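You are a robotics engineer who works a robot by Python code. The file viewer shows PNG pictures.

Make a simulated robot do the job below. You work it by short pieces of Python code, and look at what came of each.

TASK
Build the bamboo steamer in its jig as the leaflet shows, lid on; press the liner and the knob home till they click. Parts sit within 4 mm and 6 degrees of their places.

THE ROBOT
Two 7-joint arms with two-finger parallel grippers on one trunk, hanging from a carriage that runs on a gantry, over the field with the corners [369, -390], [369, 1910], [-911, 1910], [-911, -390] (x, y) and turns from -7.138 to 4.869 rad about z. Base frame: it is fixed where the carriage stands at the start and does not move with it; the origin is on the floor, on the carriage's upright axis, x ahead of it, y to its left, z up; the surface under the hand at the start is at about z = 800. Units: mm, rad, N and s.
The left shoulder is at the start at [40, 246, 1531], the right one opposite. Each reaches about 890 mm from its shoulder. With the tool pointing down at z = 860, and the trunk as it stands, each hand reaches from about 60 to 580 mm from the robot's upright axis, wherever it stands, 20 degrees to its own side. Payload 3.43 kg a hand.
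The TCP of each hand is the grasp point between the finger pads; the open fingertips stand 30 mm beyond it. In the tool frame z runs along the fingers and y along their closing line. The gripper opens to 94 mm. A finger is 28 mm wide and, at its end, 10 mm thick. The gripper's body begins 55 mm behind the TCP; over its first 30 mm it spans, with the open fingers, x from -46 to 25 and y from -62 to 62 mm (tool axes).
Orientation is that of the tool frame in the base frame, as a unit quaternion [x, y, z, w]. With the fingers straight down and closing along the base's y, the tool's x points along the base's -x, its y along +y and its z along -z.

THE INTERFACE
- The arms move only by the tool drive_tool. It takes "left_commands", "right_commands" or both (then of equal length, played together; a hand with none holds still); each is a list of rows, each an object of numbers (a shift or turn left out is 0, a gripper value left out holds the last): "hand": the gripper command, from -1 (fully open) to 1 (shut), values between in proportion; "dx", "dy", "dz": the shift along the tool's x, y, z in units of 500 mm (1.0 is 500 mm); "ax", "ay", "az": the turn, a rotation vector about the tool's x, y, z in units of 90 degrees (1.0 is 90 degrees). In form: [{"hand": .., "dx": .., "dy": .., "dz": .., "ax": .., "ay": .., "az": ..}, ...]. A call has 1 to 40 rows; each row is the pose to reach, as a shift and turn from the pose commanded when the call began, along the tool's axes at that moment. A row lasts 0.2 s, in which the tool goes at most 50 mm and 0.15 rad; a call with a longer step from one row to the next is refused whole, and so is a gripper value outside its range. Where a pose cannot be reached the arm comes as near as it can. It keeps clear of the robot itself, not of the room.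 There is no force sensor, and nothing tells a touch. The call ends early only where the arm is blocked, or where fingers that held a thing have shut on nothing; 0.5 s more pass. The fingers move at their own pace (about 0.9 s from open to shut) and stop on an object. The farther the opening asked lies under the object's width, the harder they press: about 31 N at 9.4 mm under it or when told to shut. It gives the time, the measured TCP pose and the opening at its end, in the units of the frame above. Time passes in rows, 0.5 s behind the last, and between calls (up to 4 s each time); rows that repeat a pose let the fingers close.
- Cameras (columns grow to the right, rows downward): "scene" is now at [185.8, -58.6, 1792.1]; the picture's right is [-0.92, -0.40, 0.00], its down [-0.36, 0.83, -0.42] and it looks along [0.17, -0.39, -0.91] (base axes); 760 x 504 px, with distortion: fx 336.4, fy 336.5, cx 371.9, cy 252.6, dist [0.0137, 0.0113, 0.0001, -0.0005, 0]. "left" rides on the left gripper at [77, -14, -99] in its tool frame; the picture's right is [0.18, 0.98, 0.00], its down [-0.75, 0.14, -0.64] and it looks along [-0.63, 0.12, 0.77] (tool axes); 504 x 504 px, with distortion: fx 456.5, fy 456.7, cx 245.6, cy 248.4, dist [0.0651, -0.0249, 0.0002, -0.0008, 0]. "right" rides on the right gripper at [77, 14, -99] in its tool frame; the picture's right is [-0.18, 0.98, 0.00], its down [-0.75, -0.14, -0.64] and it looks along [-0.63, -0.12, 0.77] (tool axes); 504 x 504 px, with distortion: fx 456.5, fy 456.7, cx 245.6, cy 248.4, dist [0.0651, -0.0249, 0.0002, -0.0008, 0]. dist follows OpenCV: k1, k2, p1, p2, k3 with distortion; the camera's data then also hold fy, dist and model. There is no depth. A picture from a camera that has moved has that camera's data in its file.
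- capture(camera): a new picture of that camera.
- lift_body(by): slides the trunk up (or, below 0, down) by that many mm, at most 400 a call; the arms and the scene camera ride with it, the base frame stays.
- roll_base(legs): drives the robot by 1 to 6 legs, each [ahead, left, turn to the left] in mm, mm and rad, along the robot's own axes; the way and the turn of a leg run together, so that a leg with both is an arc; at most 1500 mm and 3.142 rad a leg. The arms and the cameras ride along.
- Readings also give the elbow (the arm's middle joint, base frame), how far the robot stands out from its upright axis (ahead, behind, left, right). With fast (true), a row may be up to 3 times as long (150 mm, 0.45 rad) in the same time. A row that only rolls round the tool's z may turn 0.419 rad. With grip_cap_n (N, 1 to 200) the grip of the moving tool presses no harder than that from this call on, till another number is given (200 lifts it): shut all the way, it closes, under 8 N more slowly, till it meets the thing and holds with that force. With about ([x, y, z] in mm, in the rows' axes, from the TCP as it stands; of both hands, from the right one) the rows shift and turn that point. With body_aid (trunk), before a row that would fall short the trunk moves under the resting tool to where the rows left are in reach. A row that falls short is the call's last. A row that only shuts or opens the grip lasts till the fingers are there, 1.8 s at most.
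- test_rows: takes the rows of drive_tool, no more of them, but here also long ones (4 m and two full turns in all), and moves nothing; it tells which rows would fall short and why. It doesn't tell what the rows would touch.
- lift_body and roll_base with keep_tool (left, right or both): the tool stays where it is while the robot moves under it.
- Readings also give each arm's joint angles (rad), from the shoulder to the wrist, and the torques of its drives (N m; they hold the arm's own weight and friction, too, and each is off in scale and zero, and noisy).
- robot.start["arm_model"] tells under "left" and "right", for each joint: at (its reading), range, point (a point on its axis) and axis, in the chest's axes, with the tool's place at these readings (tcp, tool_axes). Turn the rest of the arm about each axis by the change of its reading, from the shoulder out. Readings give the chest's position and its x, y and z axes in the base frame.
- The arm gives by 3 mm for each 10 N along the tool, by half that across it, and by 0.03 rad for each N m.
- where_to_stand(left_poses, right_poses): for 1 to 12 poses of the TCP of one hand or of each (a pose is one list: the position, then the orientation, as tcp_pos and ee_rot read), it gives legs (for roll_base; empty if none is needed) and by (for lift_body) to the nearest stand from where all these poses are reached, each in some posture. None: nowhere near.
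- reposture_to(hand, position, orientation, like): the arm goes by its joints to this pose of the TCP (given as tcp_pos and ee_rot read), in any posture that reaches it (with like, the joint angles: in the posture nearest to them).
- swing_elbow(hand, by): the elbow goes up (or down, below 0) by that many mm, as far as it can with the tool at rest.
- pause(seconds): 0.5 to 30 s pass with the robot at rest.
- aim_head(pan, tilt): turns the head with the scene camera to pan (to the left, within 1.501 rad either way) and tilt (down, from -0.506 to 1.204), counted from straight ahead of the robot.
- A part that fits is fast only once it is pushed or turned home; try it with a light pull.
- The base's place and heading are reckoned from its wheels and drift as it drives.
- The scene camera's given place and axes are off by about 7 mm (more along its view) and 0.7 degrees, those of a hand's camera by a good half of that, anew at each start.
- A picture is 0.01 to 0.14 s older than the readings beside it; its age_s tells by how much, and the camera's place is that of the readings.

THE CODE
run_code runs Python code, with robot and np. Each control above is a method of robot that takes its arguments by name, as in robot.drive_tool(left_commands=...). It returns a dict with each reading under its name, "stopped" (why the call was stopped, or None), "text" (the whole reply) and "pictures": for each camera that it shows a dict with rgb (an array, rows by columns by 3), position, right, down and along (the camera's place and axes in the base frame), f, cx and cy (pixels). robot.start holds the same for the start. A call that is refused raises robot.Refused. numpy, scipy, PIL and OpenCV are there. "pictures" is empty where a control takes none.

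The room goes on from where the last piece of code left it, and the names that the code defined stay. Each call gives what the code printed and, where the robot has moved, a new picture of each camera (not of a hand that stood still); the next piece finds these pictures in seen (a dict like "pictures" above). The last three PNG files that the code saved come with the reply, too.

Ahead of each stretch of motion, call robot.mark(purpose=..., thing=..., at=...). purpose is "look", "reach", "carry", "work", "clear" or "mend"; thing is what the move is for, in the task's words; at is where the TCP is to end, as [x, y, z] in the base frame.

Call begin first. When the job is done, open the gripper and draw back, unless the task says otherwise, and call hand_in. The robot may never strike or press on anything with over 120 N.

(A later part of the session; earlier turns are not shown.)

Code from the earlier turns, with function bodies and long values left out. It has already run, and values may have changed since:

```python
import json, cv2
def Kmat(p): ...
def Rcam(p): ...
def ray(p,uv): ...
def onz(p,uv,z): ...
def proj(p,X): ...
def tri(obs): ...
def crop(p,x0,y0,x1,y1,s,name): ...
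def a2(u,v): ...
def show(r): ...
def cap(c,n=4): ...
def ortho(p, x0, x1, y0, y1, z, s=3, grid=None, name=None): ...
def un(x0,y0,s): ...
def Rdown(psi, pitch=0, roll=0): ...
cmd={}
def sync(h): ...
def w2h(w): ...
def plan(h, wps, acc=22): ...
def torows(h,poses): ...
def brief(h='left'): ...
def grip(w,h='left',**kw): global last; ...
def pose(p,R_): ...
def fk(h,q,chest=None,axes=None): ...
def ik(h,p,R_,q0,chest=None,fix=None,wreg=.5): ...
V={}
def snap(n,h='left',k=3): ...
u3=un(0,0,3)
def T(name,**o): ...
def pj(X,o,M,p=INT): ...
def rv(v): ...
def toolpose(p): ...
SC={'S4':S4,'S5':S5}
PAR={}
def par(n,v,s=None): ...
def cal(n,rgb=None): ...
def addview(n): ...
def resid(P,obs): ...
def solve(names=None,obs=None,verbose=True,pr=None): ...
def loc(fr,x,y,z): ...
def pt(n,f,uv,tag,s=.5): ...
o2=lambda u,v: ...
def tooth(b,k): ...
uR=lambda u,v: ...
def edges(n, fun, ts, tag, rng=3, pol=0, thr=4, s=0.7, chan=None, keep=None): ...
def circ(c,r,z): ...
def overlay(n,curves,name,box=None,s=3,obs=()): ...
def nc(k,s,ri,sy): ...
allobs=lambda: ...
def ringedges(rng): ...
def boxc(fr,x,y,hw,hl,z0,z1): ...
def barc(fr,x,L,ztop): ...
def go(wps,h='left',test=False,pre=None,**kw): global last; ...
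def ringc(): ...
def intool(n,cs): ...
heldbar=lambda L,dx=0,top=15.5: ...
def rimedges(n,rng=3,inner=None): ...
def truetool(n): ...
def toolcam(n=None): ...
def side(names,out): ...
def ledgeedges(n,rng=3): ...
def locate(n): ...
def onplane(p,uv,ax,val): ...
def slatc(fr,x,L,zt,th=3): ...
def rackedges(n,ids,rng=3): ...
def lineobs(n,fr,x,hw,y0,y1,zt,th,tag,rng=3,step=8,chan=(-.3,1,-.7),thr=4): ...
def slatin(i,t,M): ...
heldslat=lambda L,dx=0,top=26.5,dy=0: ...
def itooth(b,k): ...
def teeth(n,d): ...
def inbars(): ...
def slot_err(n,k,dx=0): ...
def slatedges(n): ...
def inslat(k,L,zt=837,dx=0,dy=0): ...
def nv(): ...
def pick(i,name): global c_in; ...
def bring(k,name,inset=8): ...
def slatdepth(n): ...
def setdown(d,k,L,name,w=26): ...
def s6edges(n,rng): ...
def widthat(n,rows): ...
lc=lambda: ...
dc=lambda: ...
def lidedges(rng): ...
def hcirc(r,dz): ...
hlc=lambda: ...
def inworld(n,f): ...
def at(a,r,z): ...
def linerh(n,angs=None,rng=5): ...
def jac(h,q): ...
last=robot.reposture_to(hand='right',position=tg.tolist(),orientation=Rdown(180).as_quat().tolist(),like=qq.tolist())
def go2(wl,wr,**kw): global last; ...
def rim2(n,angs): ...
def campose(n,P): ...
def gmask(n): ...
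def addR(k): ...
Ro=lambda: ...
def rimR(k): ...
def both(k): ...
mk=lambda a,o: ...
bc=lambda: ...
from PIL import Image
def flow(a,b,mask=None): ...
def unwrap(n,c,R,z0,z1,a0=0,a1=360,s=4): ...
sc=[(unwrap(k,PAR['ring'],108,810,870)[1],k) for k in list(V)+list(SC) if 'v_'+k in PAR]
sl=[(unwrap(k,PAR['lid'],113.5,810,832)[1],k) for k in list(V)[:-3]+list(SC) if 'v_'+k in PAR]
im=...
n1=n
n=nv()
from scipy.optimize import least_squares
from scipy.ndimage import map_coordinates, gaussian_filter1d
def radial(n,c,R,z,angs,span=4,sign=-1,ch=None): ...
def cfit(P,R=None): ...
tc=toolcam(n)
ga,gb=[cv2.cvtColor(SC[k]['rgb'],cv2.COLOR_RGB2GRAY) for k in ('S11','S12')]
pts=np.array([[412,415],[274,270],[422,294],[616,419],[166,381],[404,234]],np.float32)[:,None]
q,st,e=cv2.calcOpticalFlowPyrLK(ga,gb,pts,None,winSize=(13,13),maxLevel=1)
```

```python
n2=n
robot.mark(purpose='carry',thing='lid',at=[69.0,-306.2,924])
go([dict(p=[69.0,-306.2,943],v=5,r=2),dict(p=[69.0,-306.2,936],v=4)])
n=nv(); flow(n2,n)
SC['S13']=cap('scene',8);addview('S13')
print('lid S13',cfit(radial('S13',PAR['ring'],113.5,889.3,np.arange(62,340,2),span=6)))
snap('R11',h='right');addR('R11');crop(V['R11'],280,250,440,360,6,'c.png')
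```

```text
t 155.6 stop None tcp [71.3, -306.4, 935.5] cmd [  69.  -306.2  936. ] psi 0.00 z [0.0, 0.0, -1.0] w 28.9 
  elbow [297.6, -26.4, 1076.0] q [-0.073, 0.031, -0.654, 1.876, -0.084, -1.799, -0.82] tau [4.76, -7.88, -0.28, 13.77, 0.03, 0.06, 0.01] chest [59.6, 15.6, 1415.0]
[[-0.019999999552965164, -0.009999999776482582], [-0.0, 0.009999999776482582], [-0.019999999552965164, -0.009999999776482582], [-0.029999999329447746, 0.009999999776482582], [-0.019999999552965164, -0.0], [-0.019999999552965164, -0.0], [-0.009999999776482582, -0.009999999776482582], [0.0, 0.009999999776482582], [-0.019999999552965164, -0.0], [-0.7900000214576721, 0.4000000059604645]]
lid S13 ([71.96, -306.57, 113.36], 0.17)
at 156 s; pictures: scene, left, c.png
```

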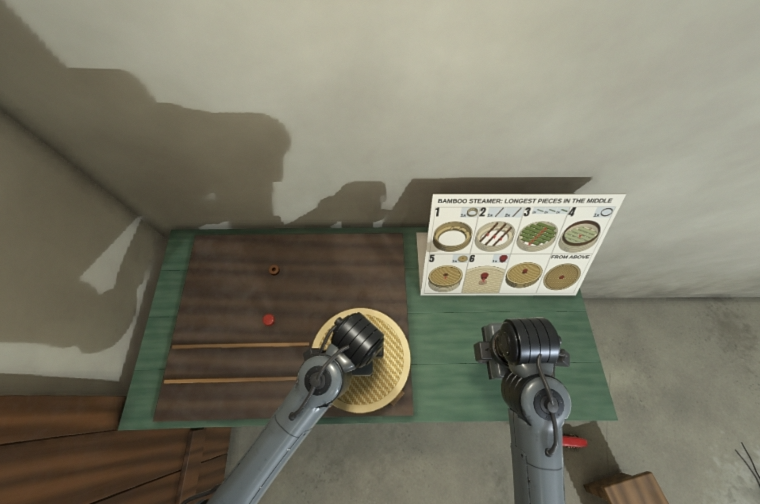

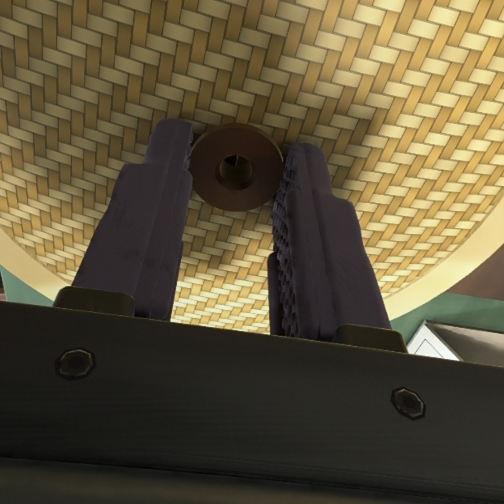

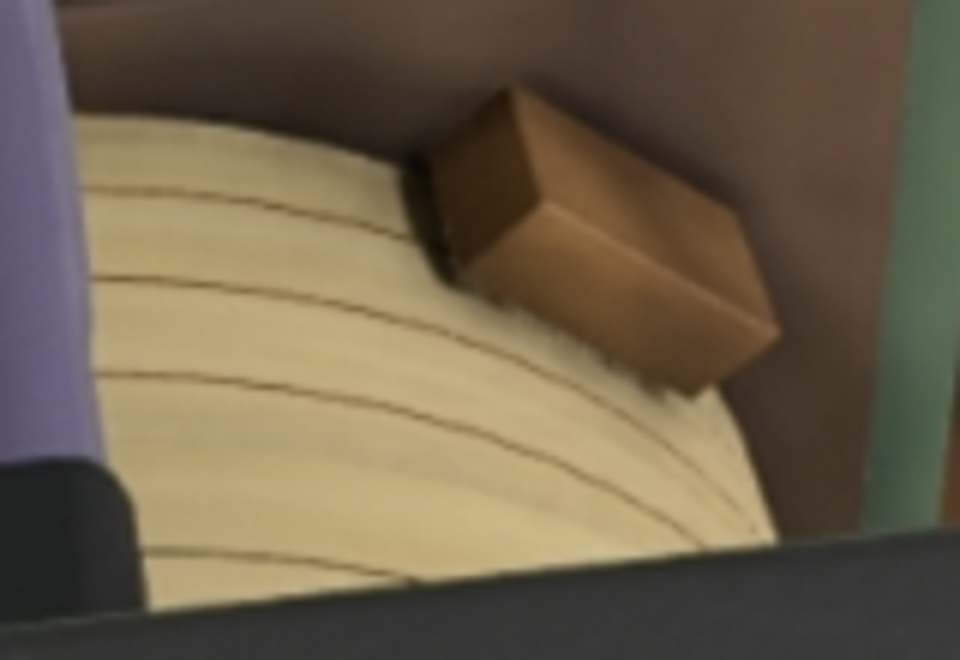

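```python
n3=n
go([dict(p=[68.6,-305.7,923.5],v=4)])
n=nv(); flow(n3,n)
SC['S14']=cap('scene',8);addview('S14')
print('lid S14',cfit(radial('S14',PAR['ring'],113.5,last['left_tcp_pos'][2]-46.5,np.arange(62,340,2),span=6)))
snap('R12',h='right');addR('R12');crop(V['R12'],280,250,440,360,6,'c.png')
```

```text
t 156.8 stop None tcp [69.7, -306.7, 923.4] cmd [  68.6 -305.7  923.5] psi 0.00 z [0.0, -0.002, -1.0] w 28.9 
  elbow [299.4, -27.4, 1076.7] q [-0.075, 0.037, -0.658, 1.847, -0.086, -1.765, -0.815] tau [4.56, -8.43, 0.12, 12.45, 0.14, -0.15, 0.0] chest [59.6, 15.6, 1415.0]
[[-0.11999999731779099, -0.14000000059604645], [-0.11999999731779099, -0.14000000059604645], [-0.20999999344348907, -0.05999999865889549], [-0.3100000023841858, 0.029999999329447746], [-0.23000000417232513, -0.05000000074505806], [-0.25, 0.07999999821186066], [-0.23000000417232513, 0.12999999523162842], [-0.23999999463558197, 0.07999999821186066], [-0.25999999046325684, 0.2199999988079071], [0.5299999713897705, -0.019999999552965164]]
lid S14 ([71.51, -306.58, 113.38], 0.17)
at 157 s; pictures: scene, left, c.png
```

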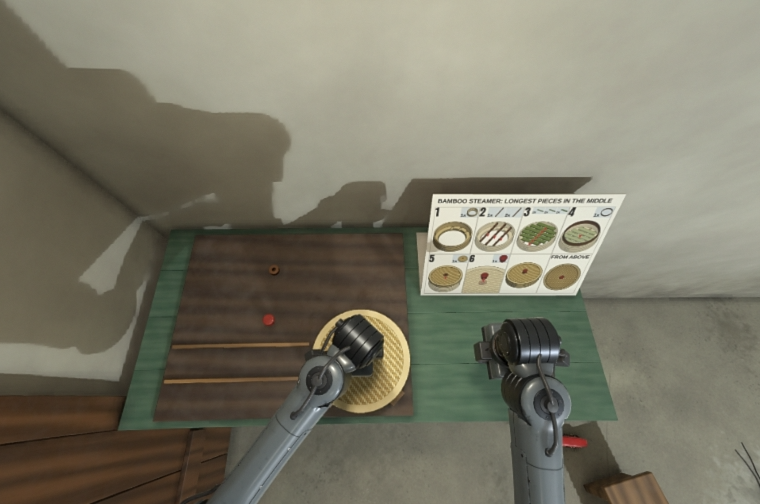

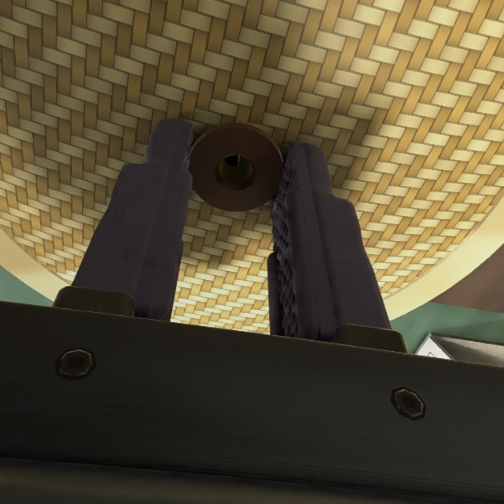

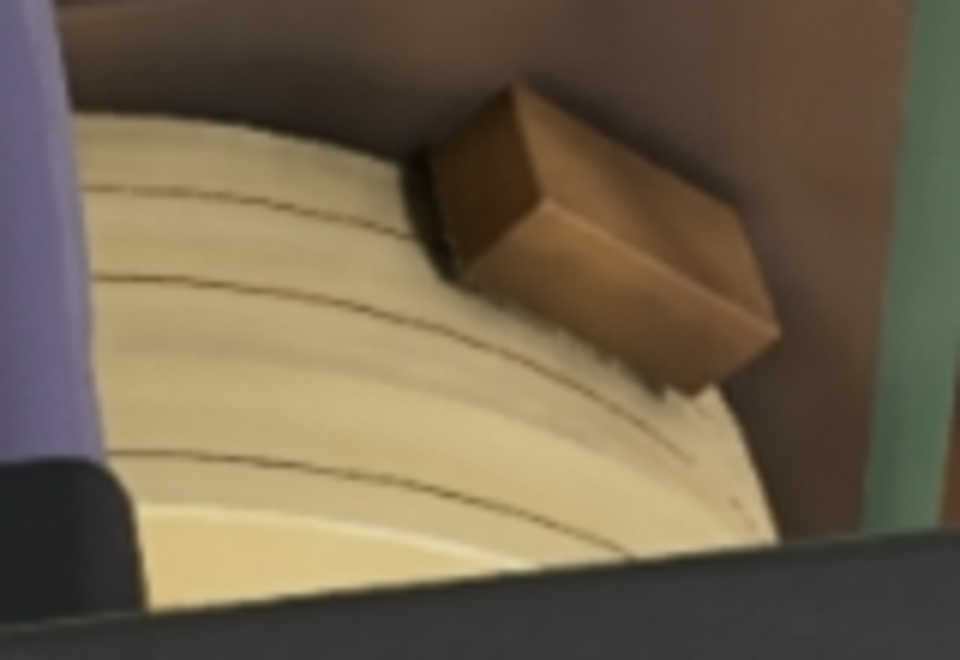

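```python
n4=n
robot.mark(purpose='work',thing='lid',at=[68.6,-305.7,922])
go([dict(p=[68.8,-305.7,918.5],v=3)])
n=nv(); flow(n4,n)
SC['S15']=cap('scene',8);addview('S15')
print('lid S15',cfit(radial('S15',PAR['ring'],113.5,last['left_tcp_pos'][2]-46.5,np.arange(62,340,2),span=6)))
snap('R13',h='right');addR('R13');crop(V['R13'],280,250,440,360,6,'c.png')
```

```text
t 157.3 stop None tcp [69.6, -306.7, 923.4] cmd [  68.8 -305.7  918.5] psi 0.00 z [-0.002, -0.0, -1.0] w 28.9 
  elbow [299.6, -28.6, 1075.2] q [-0.073, 0.037, -0.66, 1.843, -0.086, -1.765, -0.812] tau [4.38, -7.11, -0.27, 7.16, 0.1, 0.87, 0.13] chest [60.0, 15.6, 1415.3]
[[0.18000000715255737, -0.07999999821186066], [0.20999999344348907, -0.029999999329447746], [0.14000000059604645, 0.03999999910593033], [0.029999999329447746, 0.10999999940395355], [0.029999999329447746, -0.0], [0.019999999552965164, 0.11999999731779099], [0.009999999776482582, 0.18000000715255737], [-0.03999999910593033, 0.10999999940395355], [-0.07000000029802322, 0.20999999344348907], [-0.14000000059604645, 0.07999999821186066]]
lid S15 ([71.45, -306.44, 113.36], 0.17)
at 157 s; pictures: scene, c.png
```

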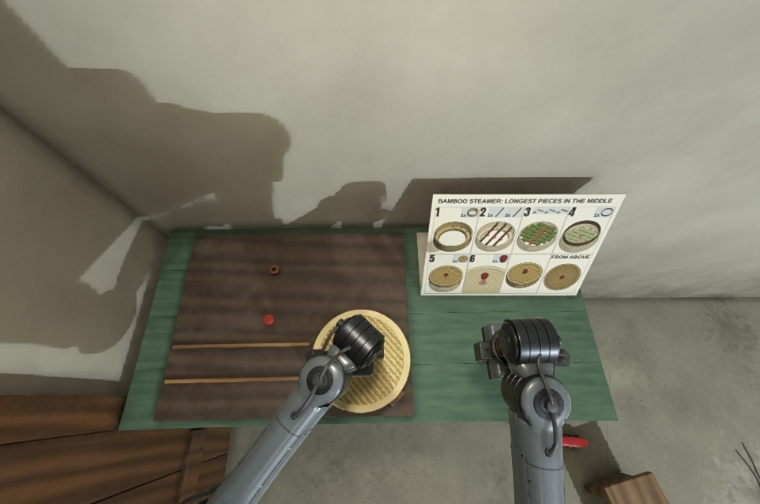

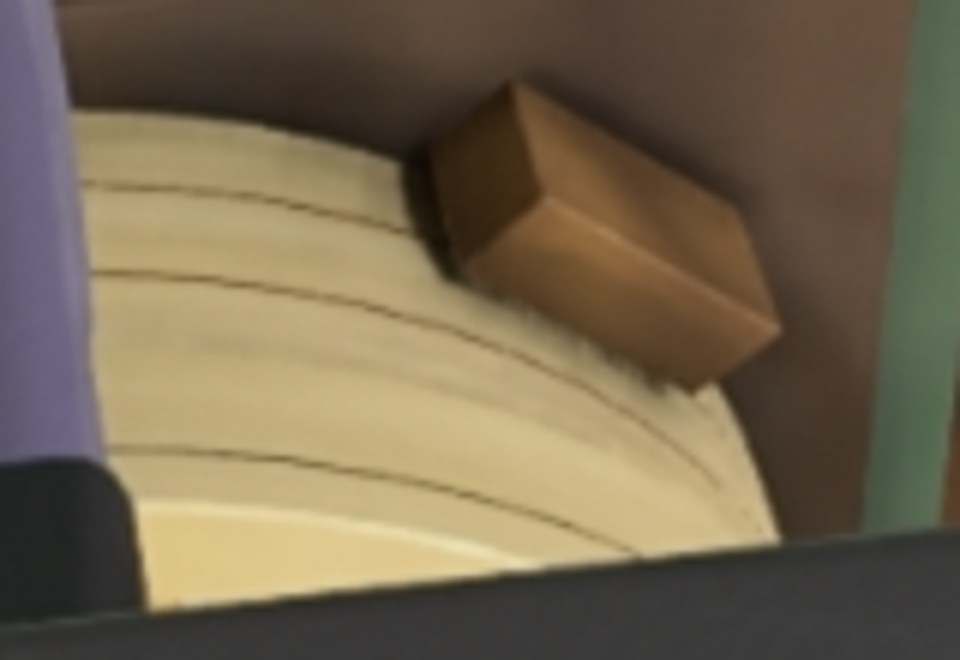

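```python
K=np.array([302.8,-406.4,828.])
cand=[]
for k in V:
    if 'v_'+k not in PAR: continue
    C=cal(k);d=K-C['position']
    if d@C['along']<=0: continue
    uv=proj(C,K)[0]
    if 20<uv[0]<484 and 20<uv[1]<330:
        u,v=uv.astype(int);pp=C['rgb'][max(v-25,0):v+25,max(u-25,0):u+25].astype(float)
        red=((pp[...,0]>2.2*pp[...,1])&(pp[...,0]>60)).sum()
        if red>50: cand.append((round(np.linalg.norm(d)),k,round(np.degrees(np.arcsin(-d[2]/np.linalg.norm(d)))),int(u),int(v)))
cand.sort();print(cand)
ims=[]
for d,k,el,u,v in cand[:8]:
    im=np.pad(V[k]['rgb'],((60,60),(60,60),(0,0)))[v+10:v+110,u+10:u+110]
    ims.append(cv2.resize(im,(380,380),interpolation=cv2.INTER_CUBIC))
while len(ims)<8: ims.append(ims[-1]*0)
Image.fromarray(np.vstack([np.hstack(ims[:4]),np.hstack(ims[4:])])).save('a.png')
go([dict(p=[68.8,-305.7,950],v=25,r=20),dict(p=[302.8,-406.4,935],w=52,r=30),dict(p=[302.8,-406.4,892],v=25)],pre=44,test=True)
```

```text
[(403, 'c', 48, 146, 251)]
11 every row is in reach
at 157 s; pictures: scene, a.png
```

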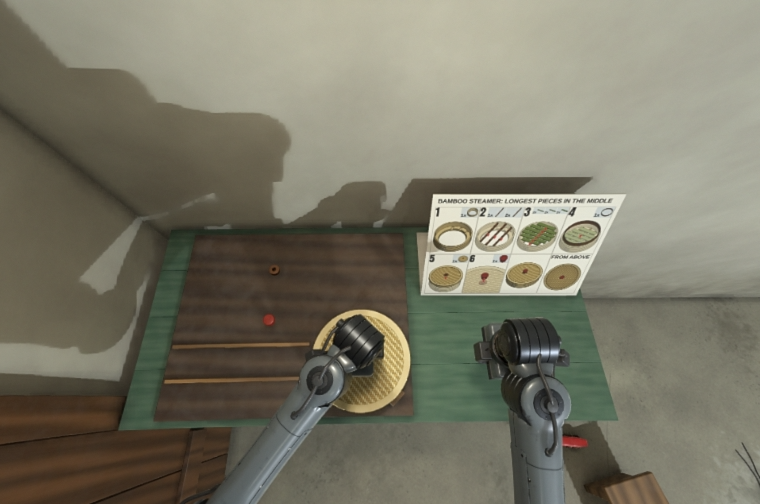

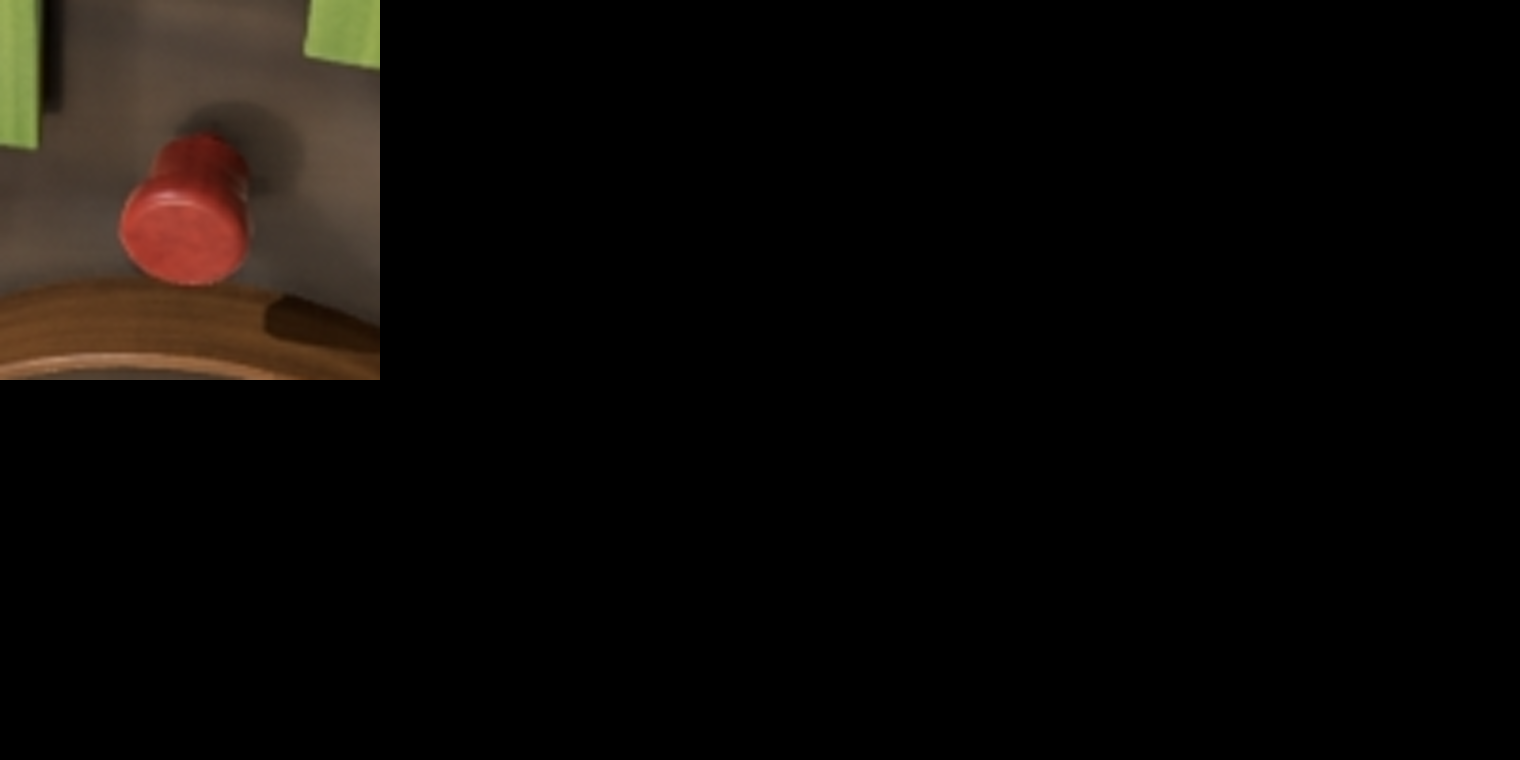

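```python
robot.mark(purpose='clear',thing='lid',at=[68.8,-305.7,923.5])
d=-5/500
last=robot.drive_tool(left_commands=[dict(dz=d),dict(dz=d,hand=w2h(48))]);cmd['left'][0]=np.array([68.8,-305.7,923.5]);cmd['left'][2]=48;brief('left')
nlid=nv()
robot.mark(purpose='reach',thing='knob',at=[302.8,-406.4,860])
go([dict(p=[68.8,-305.7,952],v=25,r=20),dict(p=[200,-362,945],r=50),dict(p=[302.8,-406.4,925],r=30),dict(p=[302.8,-406.4,890],v=25)])
n=nv(); crop(V[n],130,60,350,260,5,'a.png')
SC['S16']=cap('scene',8);addview('S16');crop(SC['S16'],240,290,440,440,6,'b.png')
print('lid S16',cfit(radial('S16',PAR['ring'],113.5,877,np.arange(0,360,2),span=6)))
```

```text
t 158.2 stop None tcp [69.1, -305.4, 923.8] cmd [  68.8 -305.7  923.5] psi 0.00 z [0.0, 0.0, -1.0] w 47.9 
  elbow [299.6, -28.6, 1075.2] q [-0.073, 0.037, -0.661, 1.845, -0.086, -1.765, -0.81] tau [4.15, -8.58, 0.36, 13.25, 0.06, 0.13, 0.13] chest [59.6, 15.6, 1415.0]
t 160.7 stop None tcp [303.7, -405.6, 890.2] cmd [ 302.8 -406.4  890. ] psi 0.00 z [-0.002, -0.0, -1.0] w 47.9 
  elbow [302.4, -45.7, 1075.4] q [-0.044, -0.019, 0.056, 1.714, -0.169, -1.672, -1.445] tau [6.58, 0.81, -0.65, 13.51, 0.07, 0.14, 0.07] chest [59.6, 15.6, 1415.0]
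lid S16 ([70.43, -305.81, 113.34], 0.17)
at 161 s; pictures: scene, left, a.png, b.png
```

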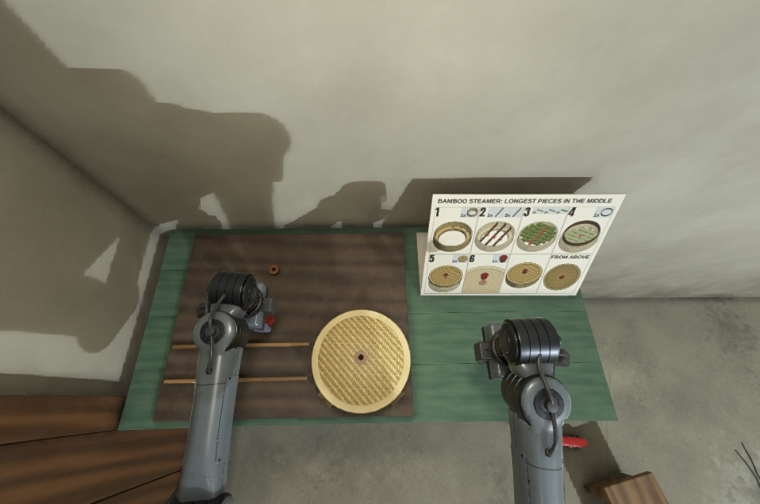

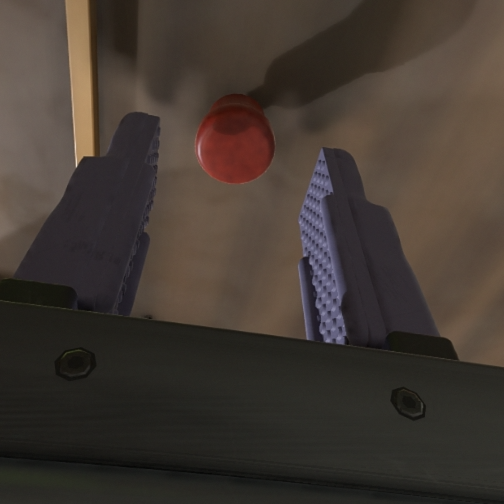

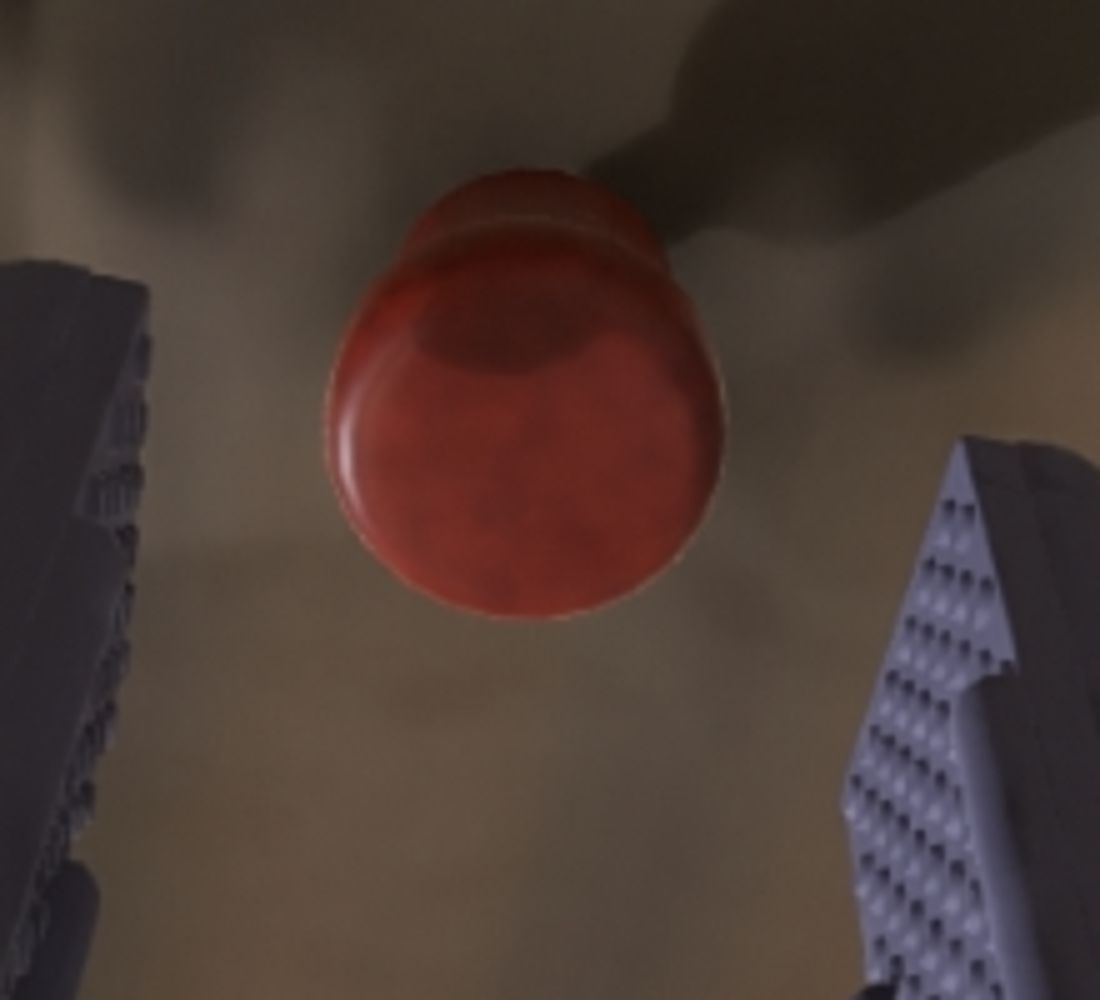

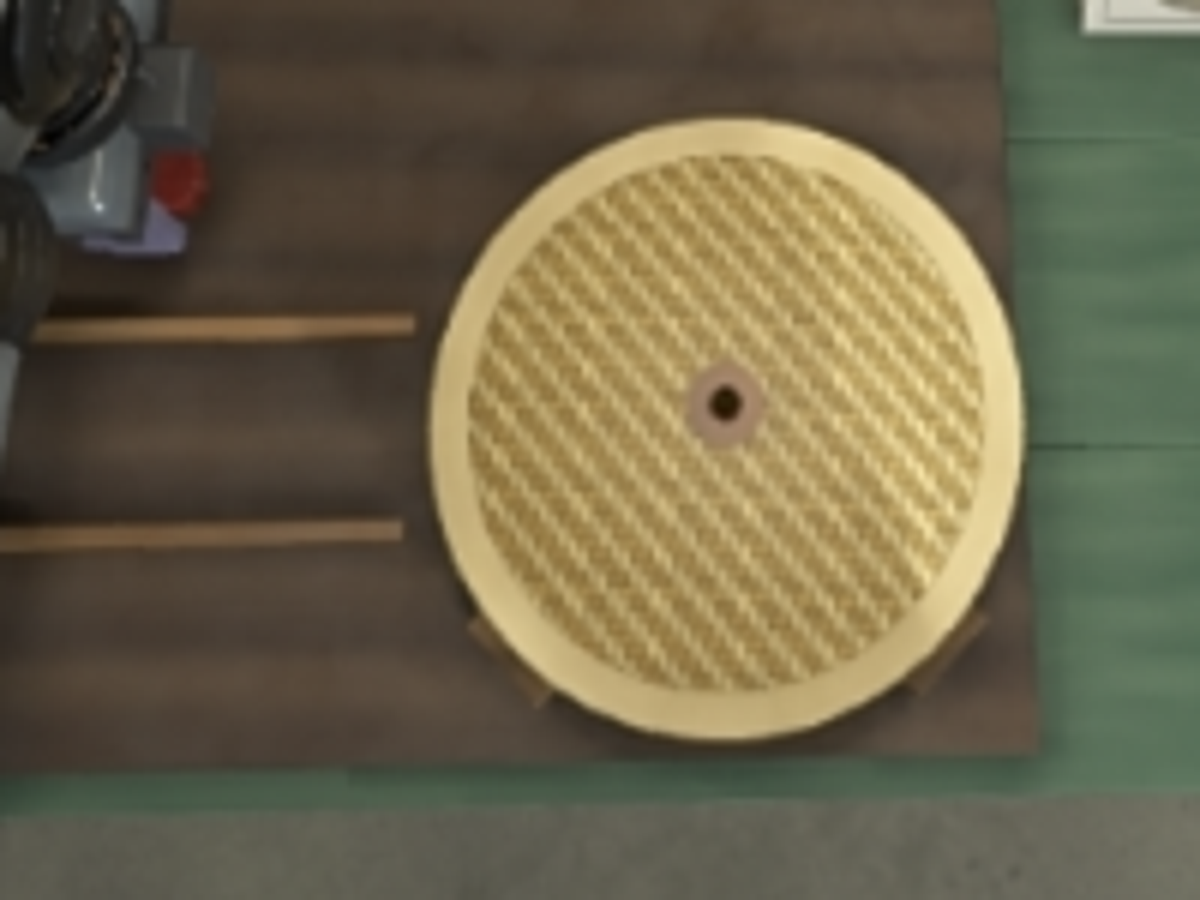

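```python
from scipy.spatial import ConvexHull
def ksil(n,c,rpx):
    im=(SC.get(n) or V[n])['rgb'].astype(float);uv=proj(cal(n),c)[0]
    g=(im[...,0]-im[...,1])/(im[...,0]+im[...,1]+20);g=cv2.GaussianBlur(g,(0,0),.6);out=[]
    for a in np.radians(np.arange(0,360,5)):
        r=np.arange(.3*rpx,2.2*rpx,.1);P=uv+r[:,None]*[np.cos(a),np.sin(a)]
        v=map_coordinates(g,[P[:,1],P[:,0]],order=1);d=gaussian_filter1d(v,6,order=1);out.append(P[d.argmin()])
    return np.array(out)
def kprof(x):
    cx,cy,zt,Rc,f,hc,ht,rn,zb=x
    pr=[(Rc-f+f*np.sin(t),zt-f+f*np.cos(t)) for t in np.linspace(0,np.pi/2,6)]+[(Rc,zt-hc),(rn,zt-hc-ht)]
    return pr,[(rn,zt-hc),(rn,zb)]
aa=np.radians(np.arange(0,360,6))
def kpts(x): return [np.vstack([np.c_[x[0]+r*np.cos(aa),x[1]+r*np.sin(aa),np.full_like(aa,z)] for r,z in pr]) for pr in kprof(x)]
def kres(x,n,S):
    ds=[]
    for P in kpts(x):
        H=ConvexHull(pj(P,*campose(n,PAR))).equations;ds.append((S@H[:,:2].T+H[:,2]).max(1))
    return np.min(ds,0)
nk=n;Kc=[302.8,-406.4,838]
SS={nk:ksil(nk,Kc,38),'c':ksil('c',Kc,16),'S13':ksil('S13',Kc,5.5),'S14':ksil('S14',Kc,5.5)}
x0=np.array([302.8,-406.4,844.5,14,3,8,6,10,820])
s=least_squares(lambda x:np.r_[np.concatenate([kres(x,k,S) for k,S in SS.items()]),(x-x0)*.03],x0,loss='cauchy',f_scale=.5,diff_step=None)
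KX=s.x;print(np.round(KX,2).tolist(),[round(float(np.median(abs(kres(KX,k,S)))),2) for k,S in SS.items()])
t,M=truetool(nk);print('knob in tool',(np.array([KX[0],KX[1],KX[2]])-t)@M, t)
cs=[np.c_[KX[0]+r*np.cos(np.radians(np.arange(0,361,6))),KX[1]+r*np.sin(np.radians(np.arange(0,361,6))),np.full(61,z)] for pr in kprof(KX) for r,z in (pr[:1]+pr[-3:])]
overlay(nk,cs,'a.png',box=(170,70,300,200),s=7,obs=[(nk,None,SS[nk])])
im=ortho(cal(nk),275,380,-500,-385,810,s=8,grid=10);Image.fromarray(np.clip(im*1.8,0,255).astype(np.uint8)).save('b.png')
```

```text
[303.04, -405.91, 847.05, 13.59, 3.5, 8.2, 7.6, 10.62, 821.29] [0.23, 0.36, 0.49, 0.47]
knob in tool [-0.4 -0.4 43.1] [ 303.4 -406.3  890.1]
at 161 s; pictures: a.png, b.png
```

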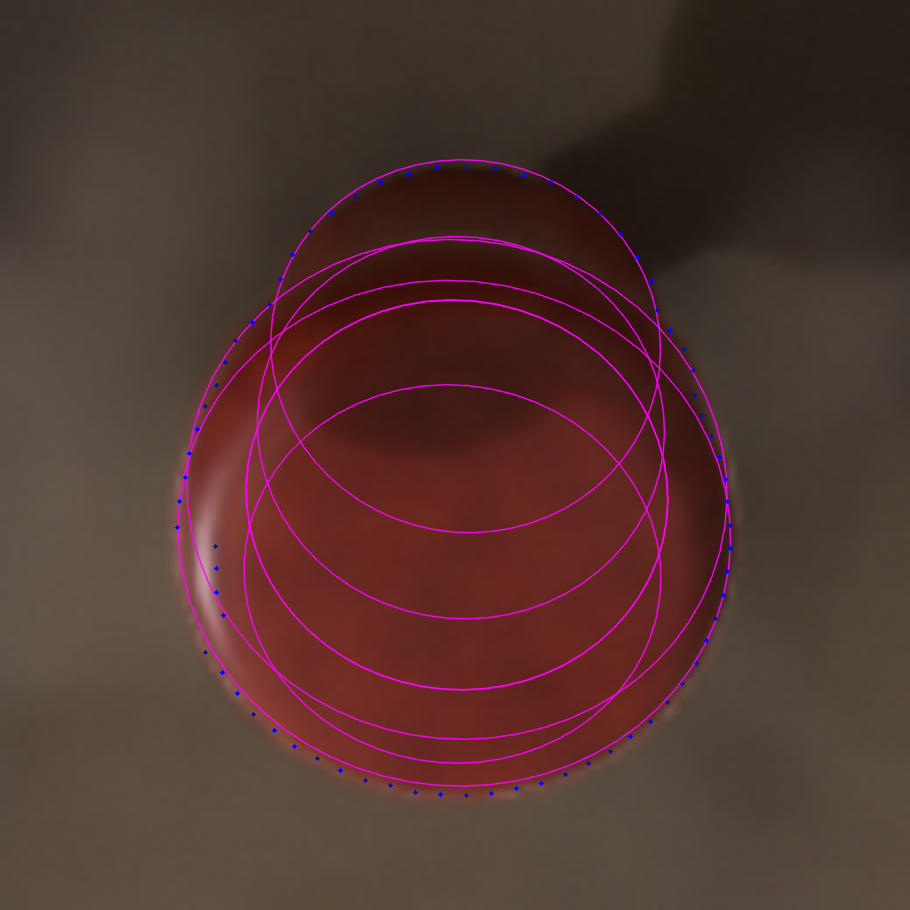

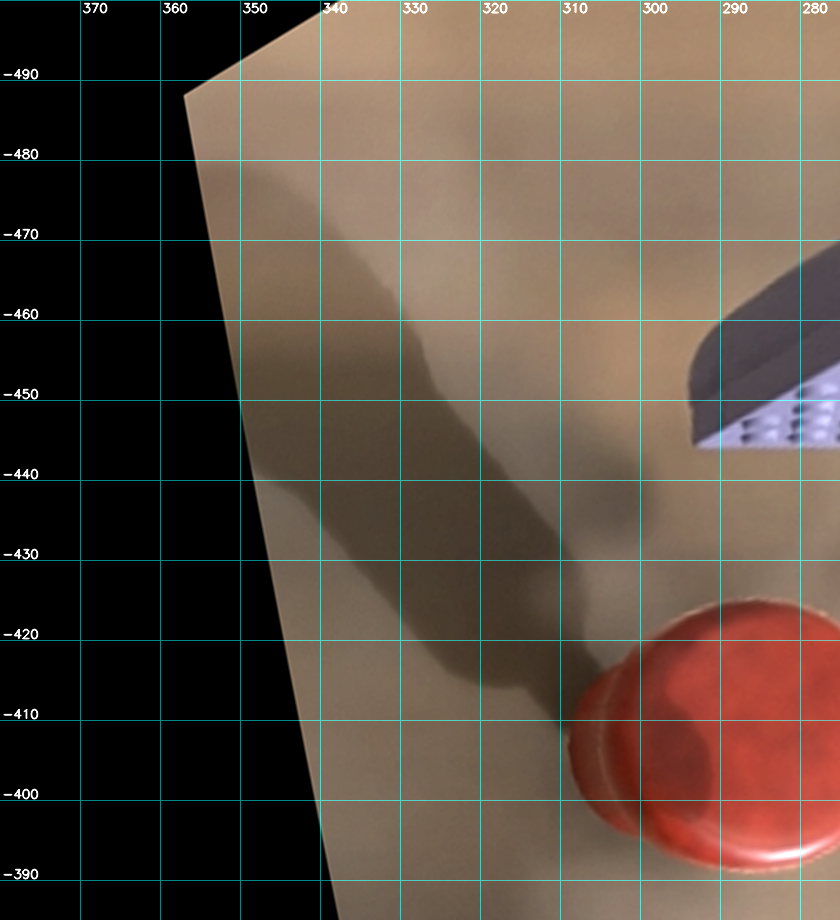

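```python
robot.mark(purpose='reach',thing='knob',at=[302.4,-406.0,862])
go([dict(p=[302.4,-406.0,862],w=38,v=12)])
n=nv();nk2=n
SS[nk2]=ksil(nk2,Kc,44)
def ktool(n,x0,free=(0,1,2)):
    S=SS[n]
    def f(d):
        x=np.array(x0,float);x[0]+=d[0];x[1]+=d[1];x[2]+=d[2];x[8]+=d[2];return x
    s=least_squares(lambda d:np.r_[kres(f(d),n,S),d[2]*20],np.zeros(3)+.01,loss='cauchy',f_scale=.5);x=f(s.x);t,M=truetool(n)
    print('knob',np.round(x[:3],2).tolist(),'in tool',np.round((x[:3]-t)@M,2).tolist(),np.median(abs(s.fun)));return x
x=ktool(nk2,KX)
crop(V[n],130,80,350,280,5,'a.png')
```

```text
t 161.6 stop None tcp [301.0, -405.3, 860.8] cmd [ 302.4 -406.   862. ] psi 0.00 z [0.0, 0.0, -1.0] w 38.0 
  elbow [306.0, -42.2, 1077.2] q [-0.045, -0.003, 0.04, 1.634, -0.168, -1.59, -1.428] tau [6.74, 0.13, 0.01, 12.87, 0.14, 0.06, 0.03] chest [59.6, 15.6, 1415.0]
knob [303.01, -405.85, 847.04] in tool [1.33, 0.57, 13.88] 0.40530115132645506
at 162 s; pictures: scene, left, a.png
```

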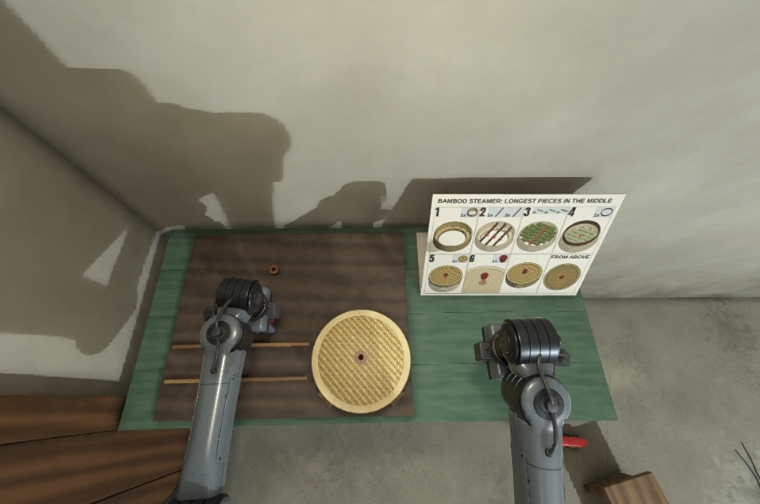

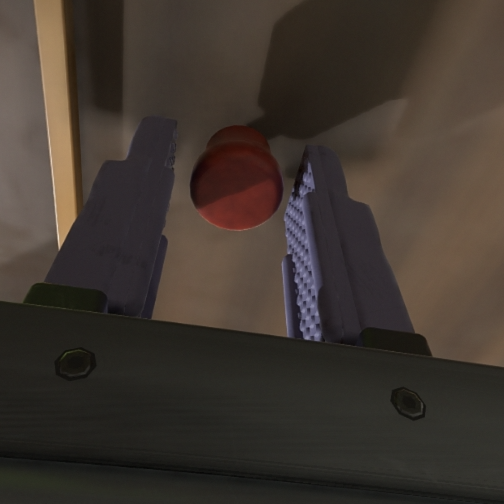

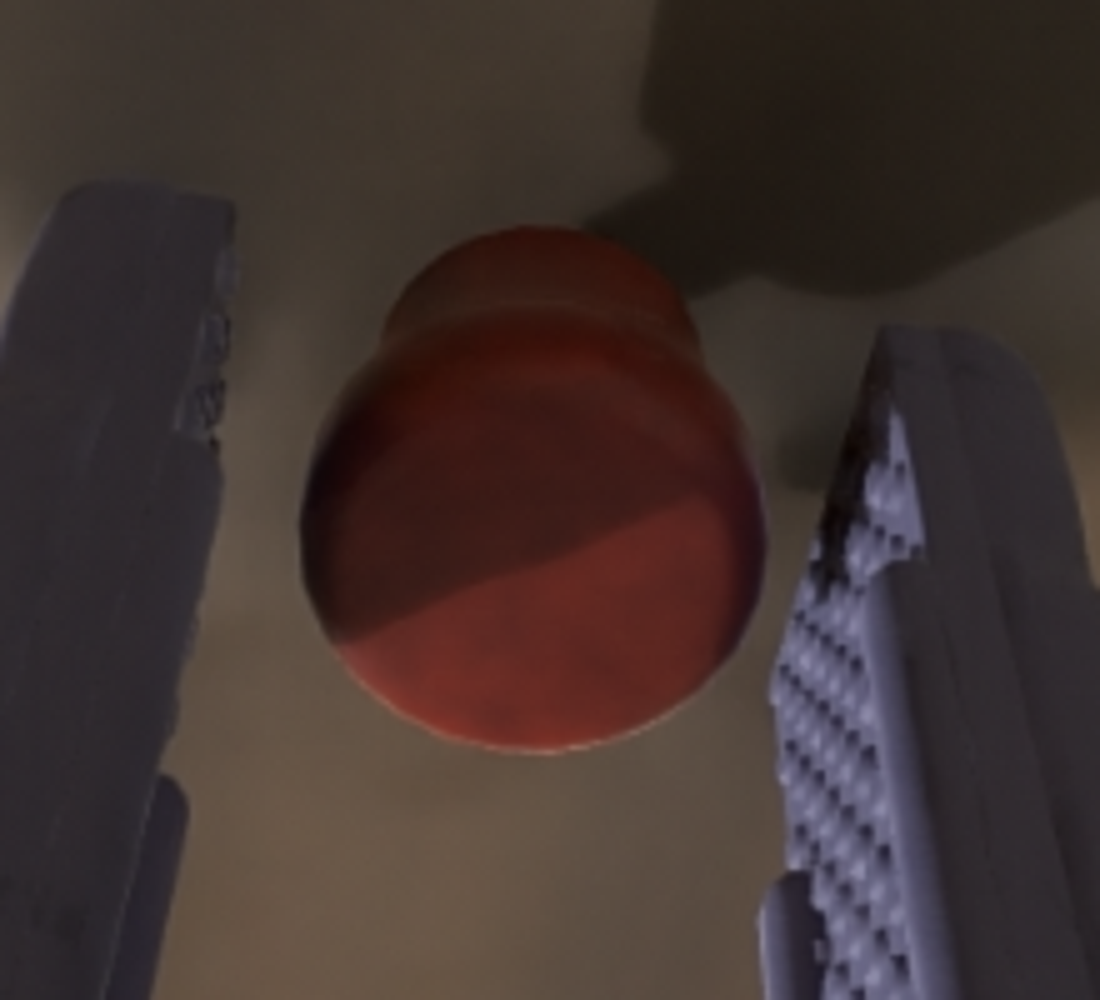

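```python
grip(0,'left')
n=nv();nk3=n;SS[nk3]=ksil(nk3,Kc,44);x=ktool(nk3,KX)
crop(V[n],130,80,350,280,5,'a.png')
go([dict(p=[302.4,-406.0,945],v=35,r=60),dict(p=[110,-323,972],r=30),dict(p=[67.8,-305.7,962],v=20)],test=True)
```

```text
t 162.4 stop None tcp [301.0, -405.4, 861.0] cmd [ 302.4 -406.   862. ] psi 0.00 z [0.0, 0.0, -1.0] w 26.0 
  elbow [306.0, -42.2, 1077.2] q [-0.045, -0.003, 0.04, 1.635, -0.168, -1.59, -1.428] tau [6.75, -0.09, 0.15, 13.32, 0.16, -0.04, 0.1] chest [59.6, 15.6, 1415.0]
knob [302.94, -405.23, 847.04] in tool [1.3, -0.12, 14.08] 0.6606862439823482
11 every row is in reach
at 162 s; pictures: scene, left, a.png
```

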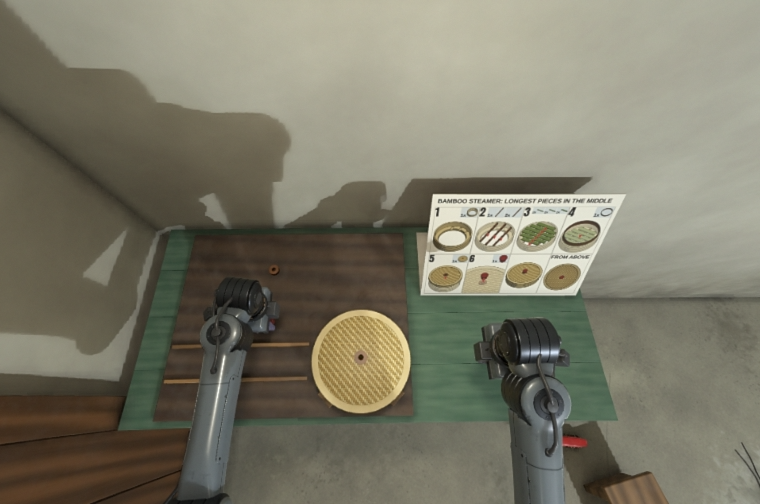

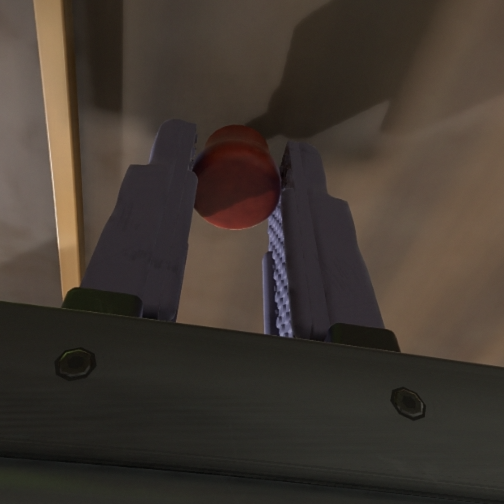

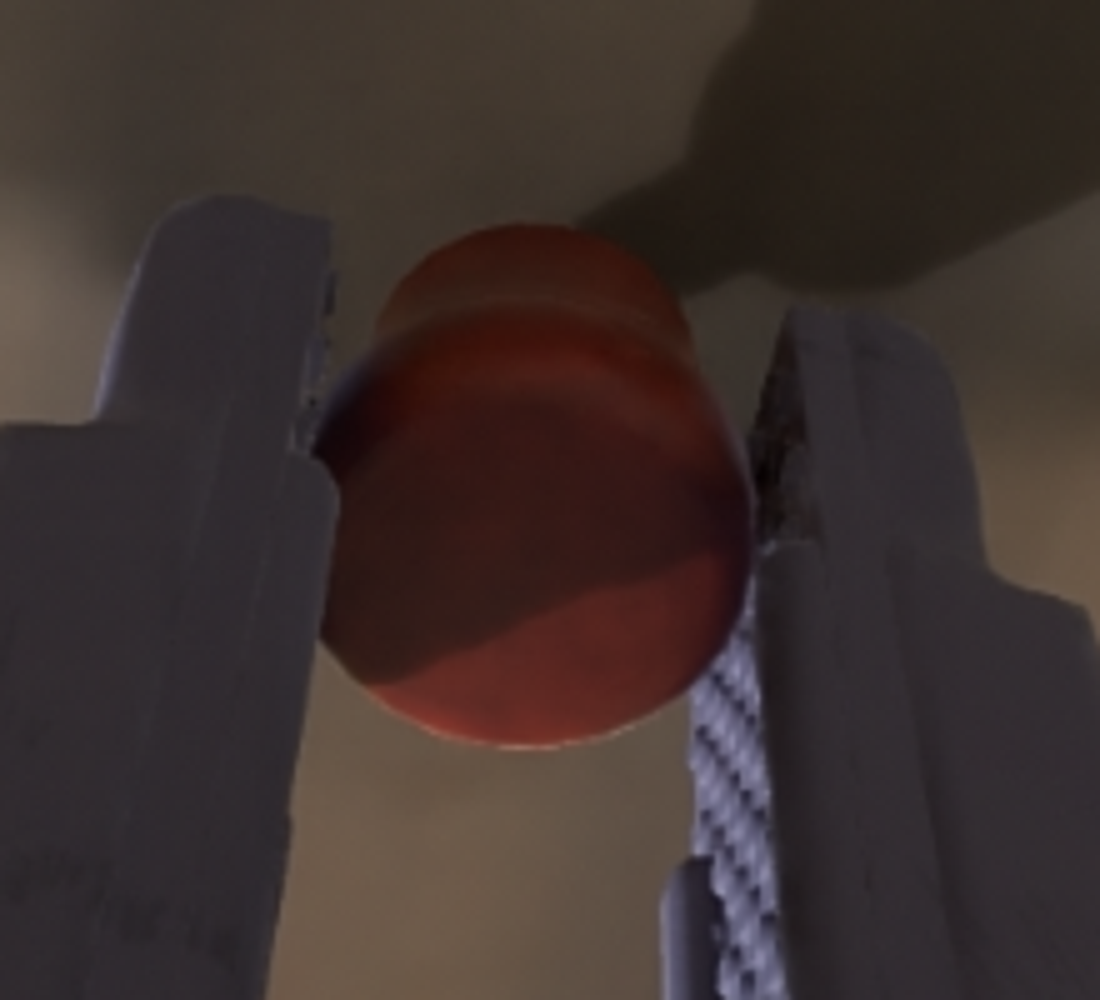

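```python
robot.mark(purpose='carry',thing='knob',at=[67.8,-305.7,934])
go([dict(p=[302.4,-406.0,950],v=35,r=60),dict(p=[110,-323,974],r=30),dict(p=[68.0,-305.7,966],v=20)])
n=nv();nk4=n;SS[nk4]=SS[nk3]
SC['S17']=cap('scene',8);addview('S17')
im=V[n]['rgb'];crop(np.clip(255*(im/255.)**.6,0,255).astype(np.uint8),140,50,340,250,6,'a.png')
```

```text
t 165.1 stop None tcp [69.4, -306.1, 965.3] cmd [  68.  -305.7  966. ] psi 0.00 z [-0.002, -0.0, -1.0] w 26.0 
  elbow [289.8, -29.8, 1075.1] q [-0.068, 0.012, -0.651, 1.939, -0.106, -1.88, -0.805] tau [4.6, -9.43, -0.1, 12.67, 0.16, -0.09, 0.13] chest [59.6, 15.5, 1415.2]
at 165 s; pictures: scene, left, a.png
```

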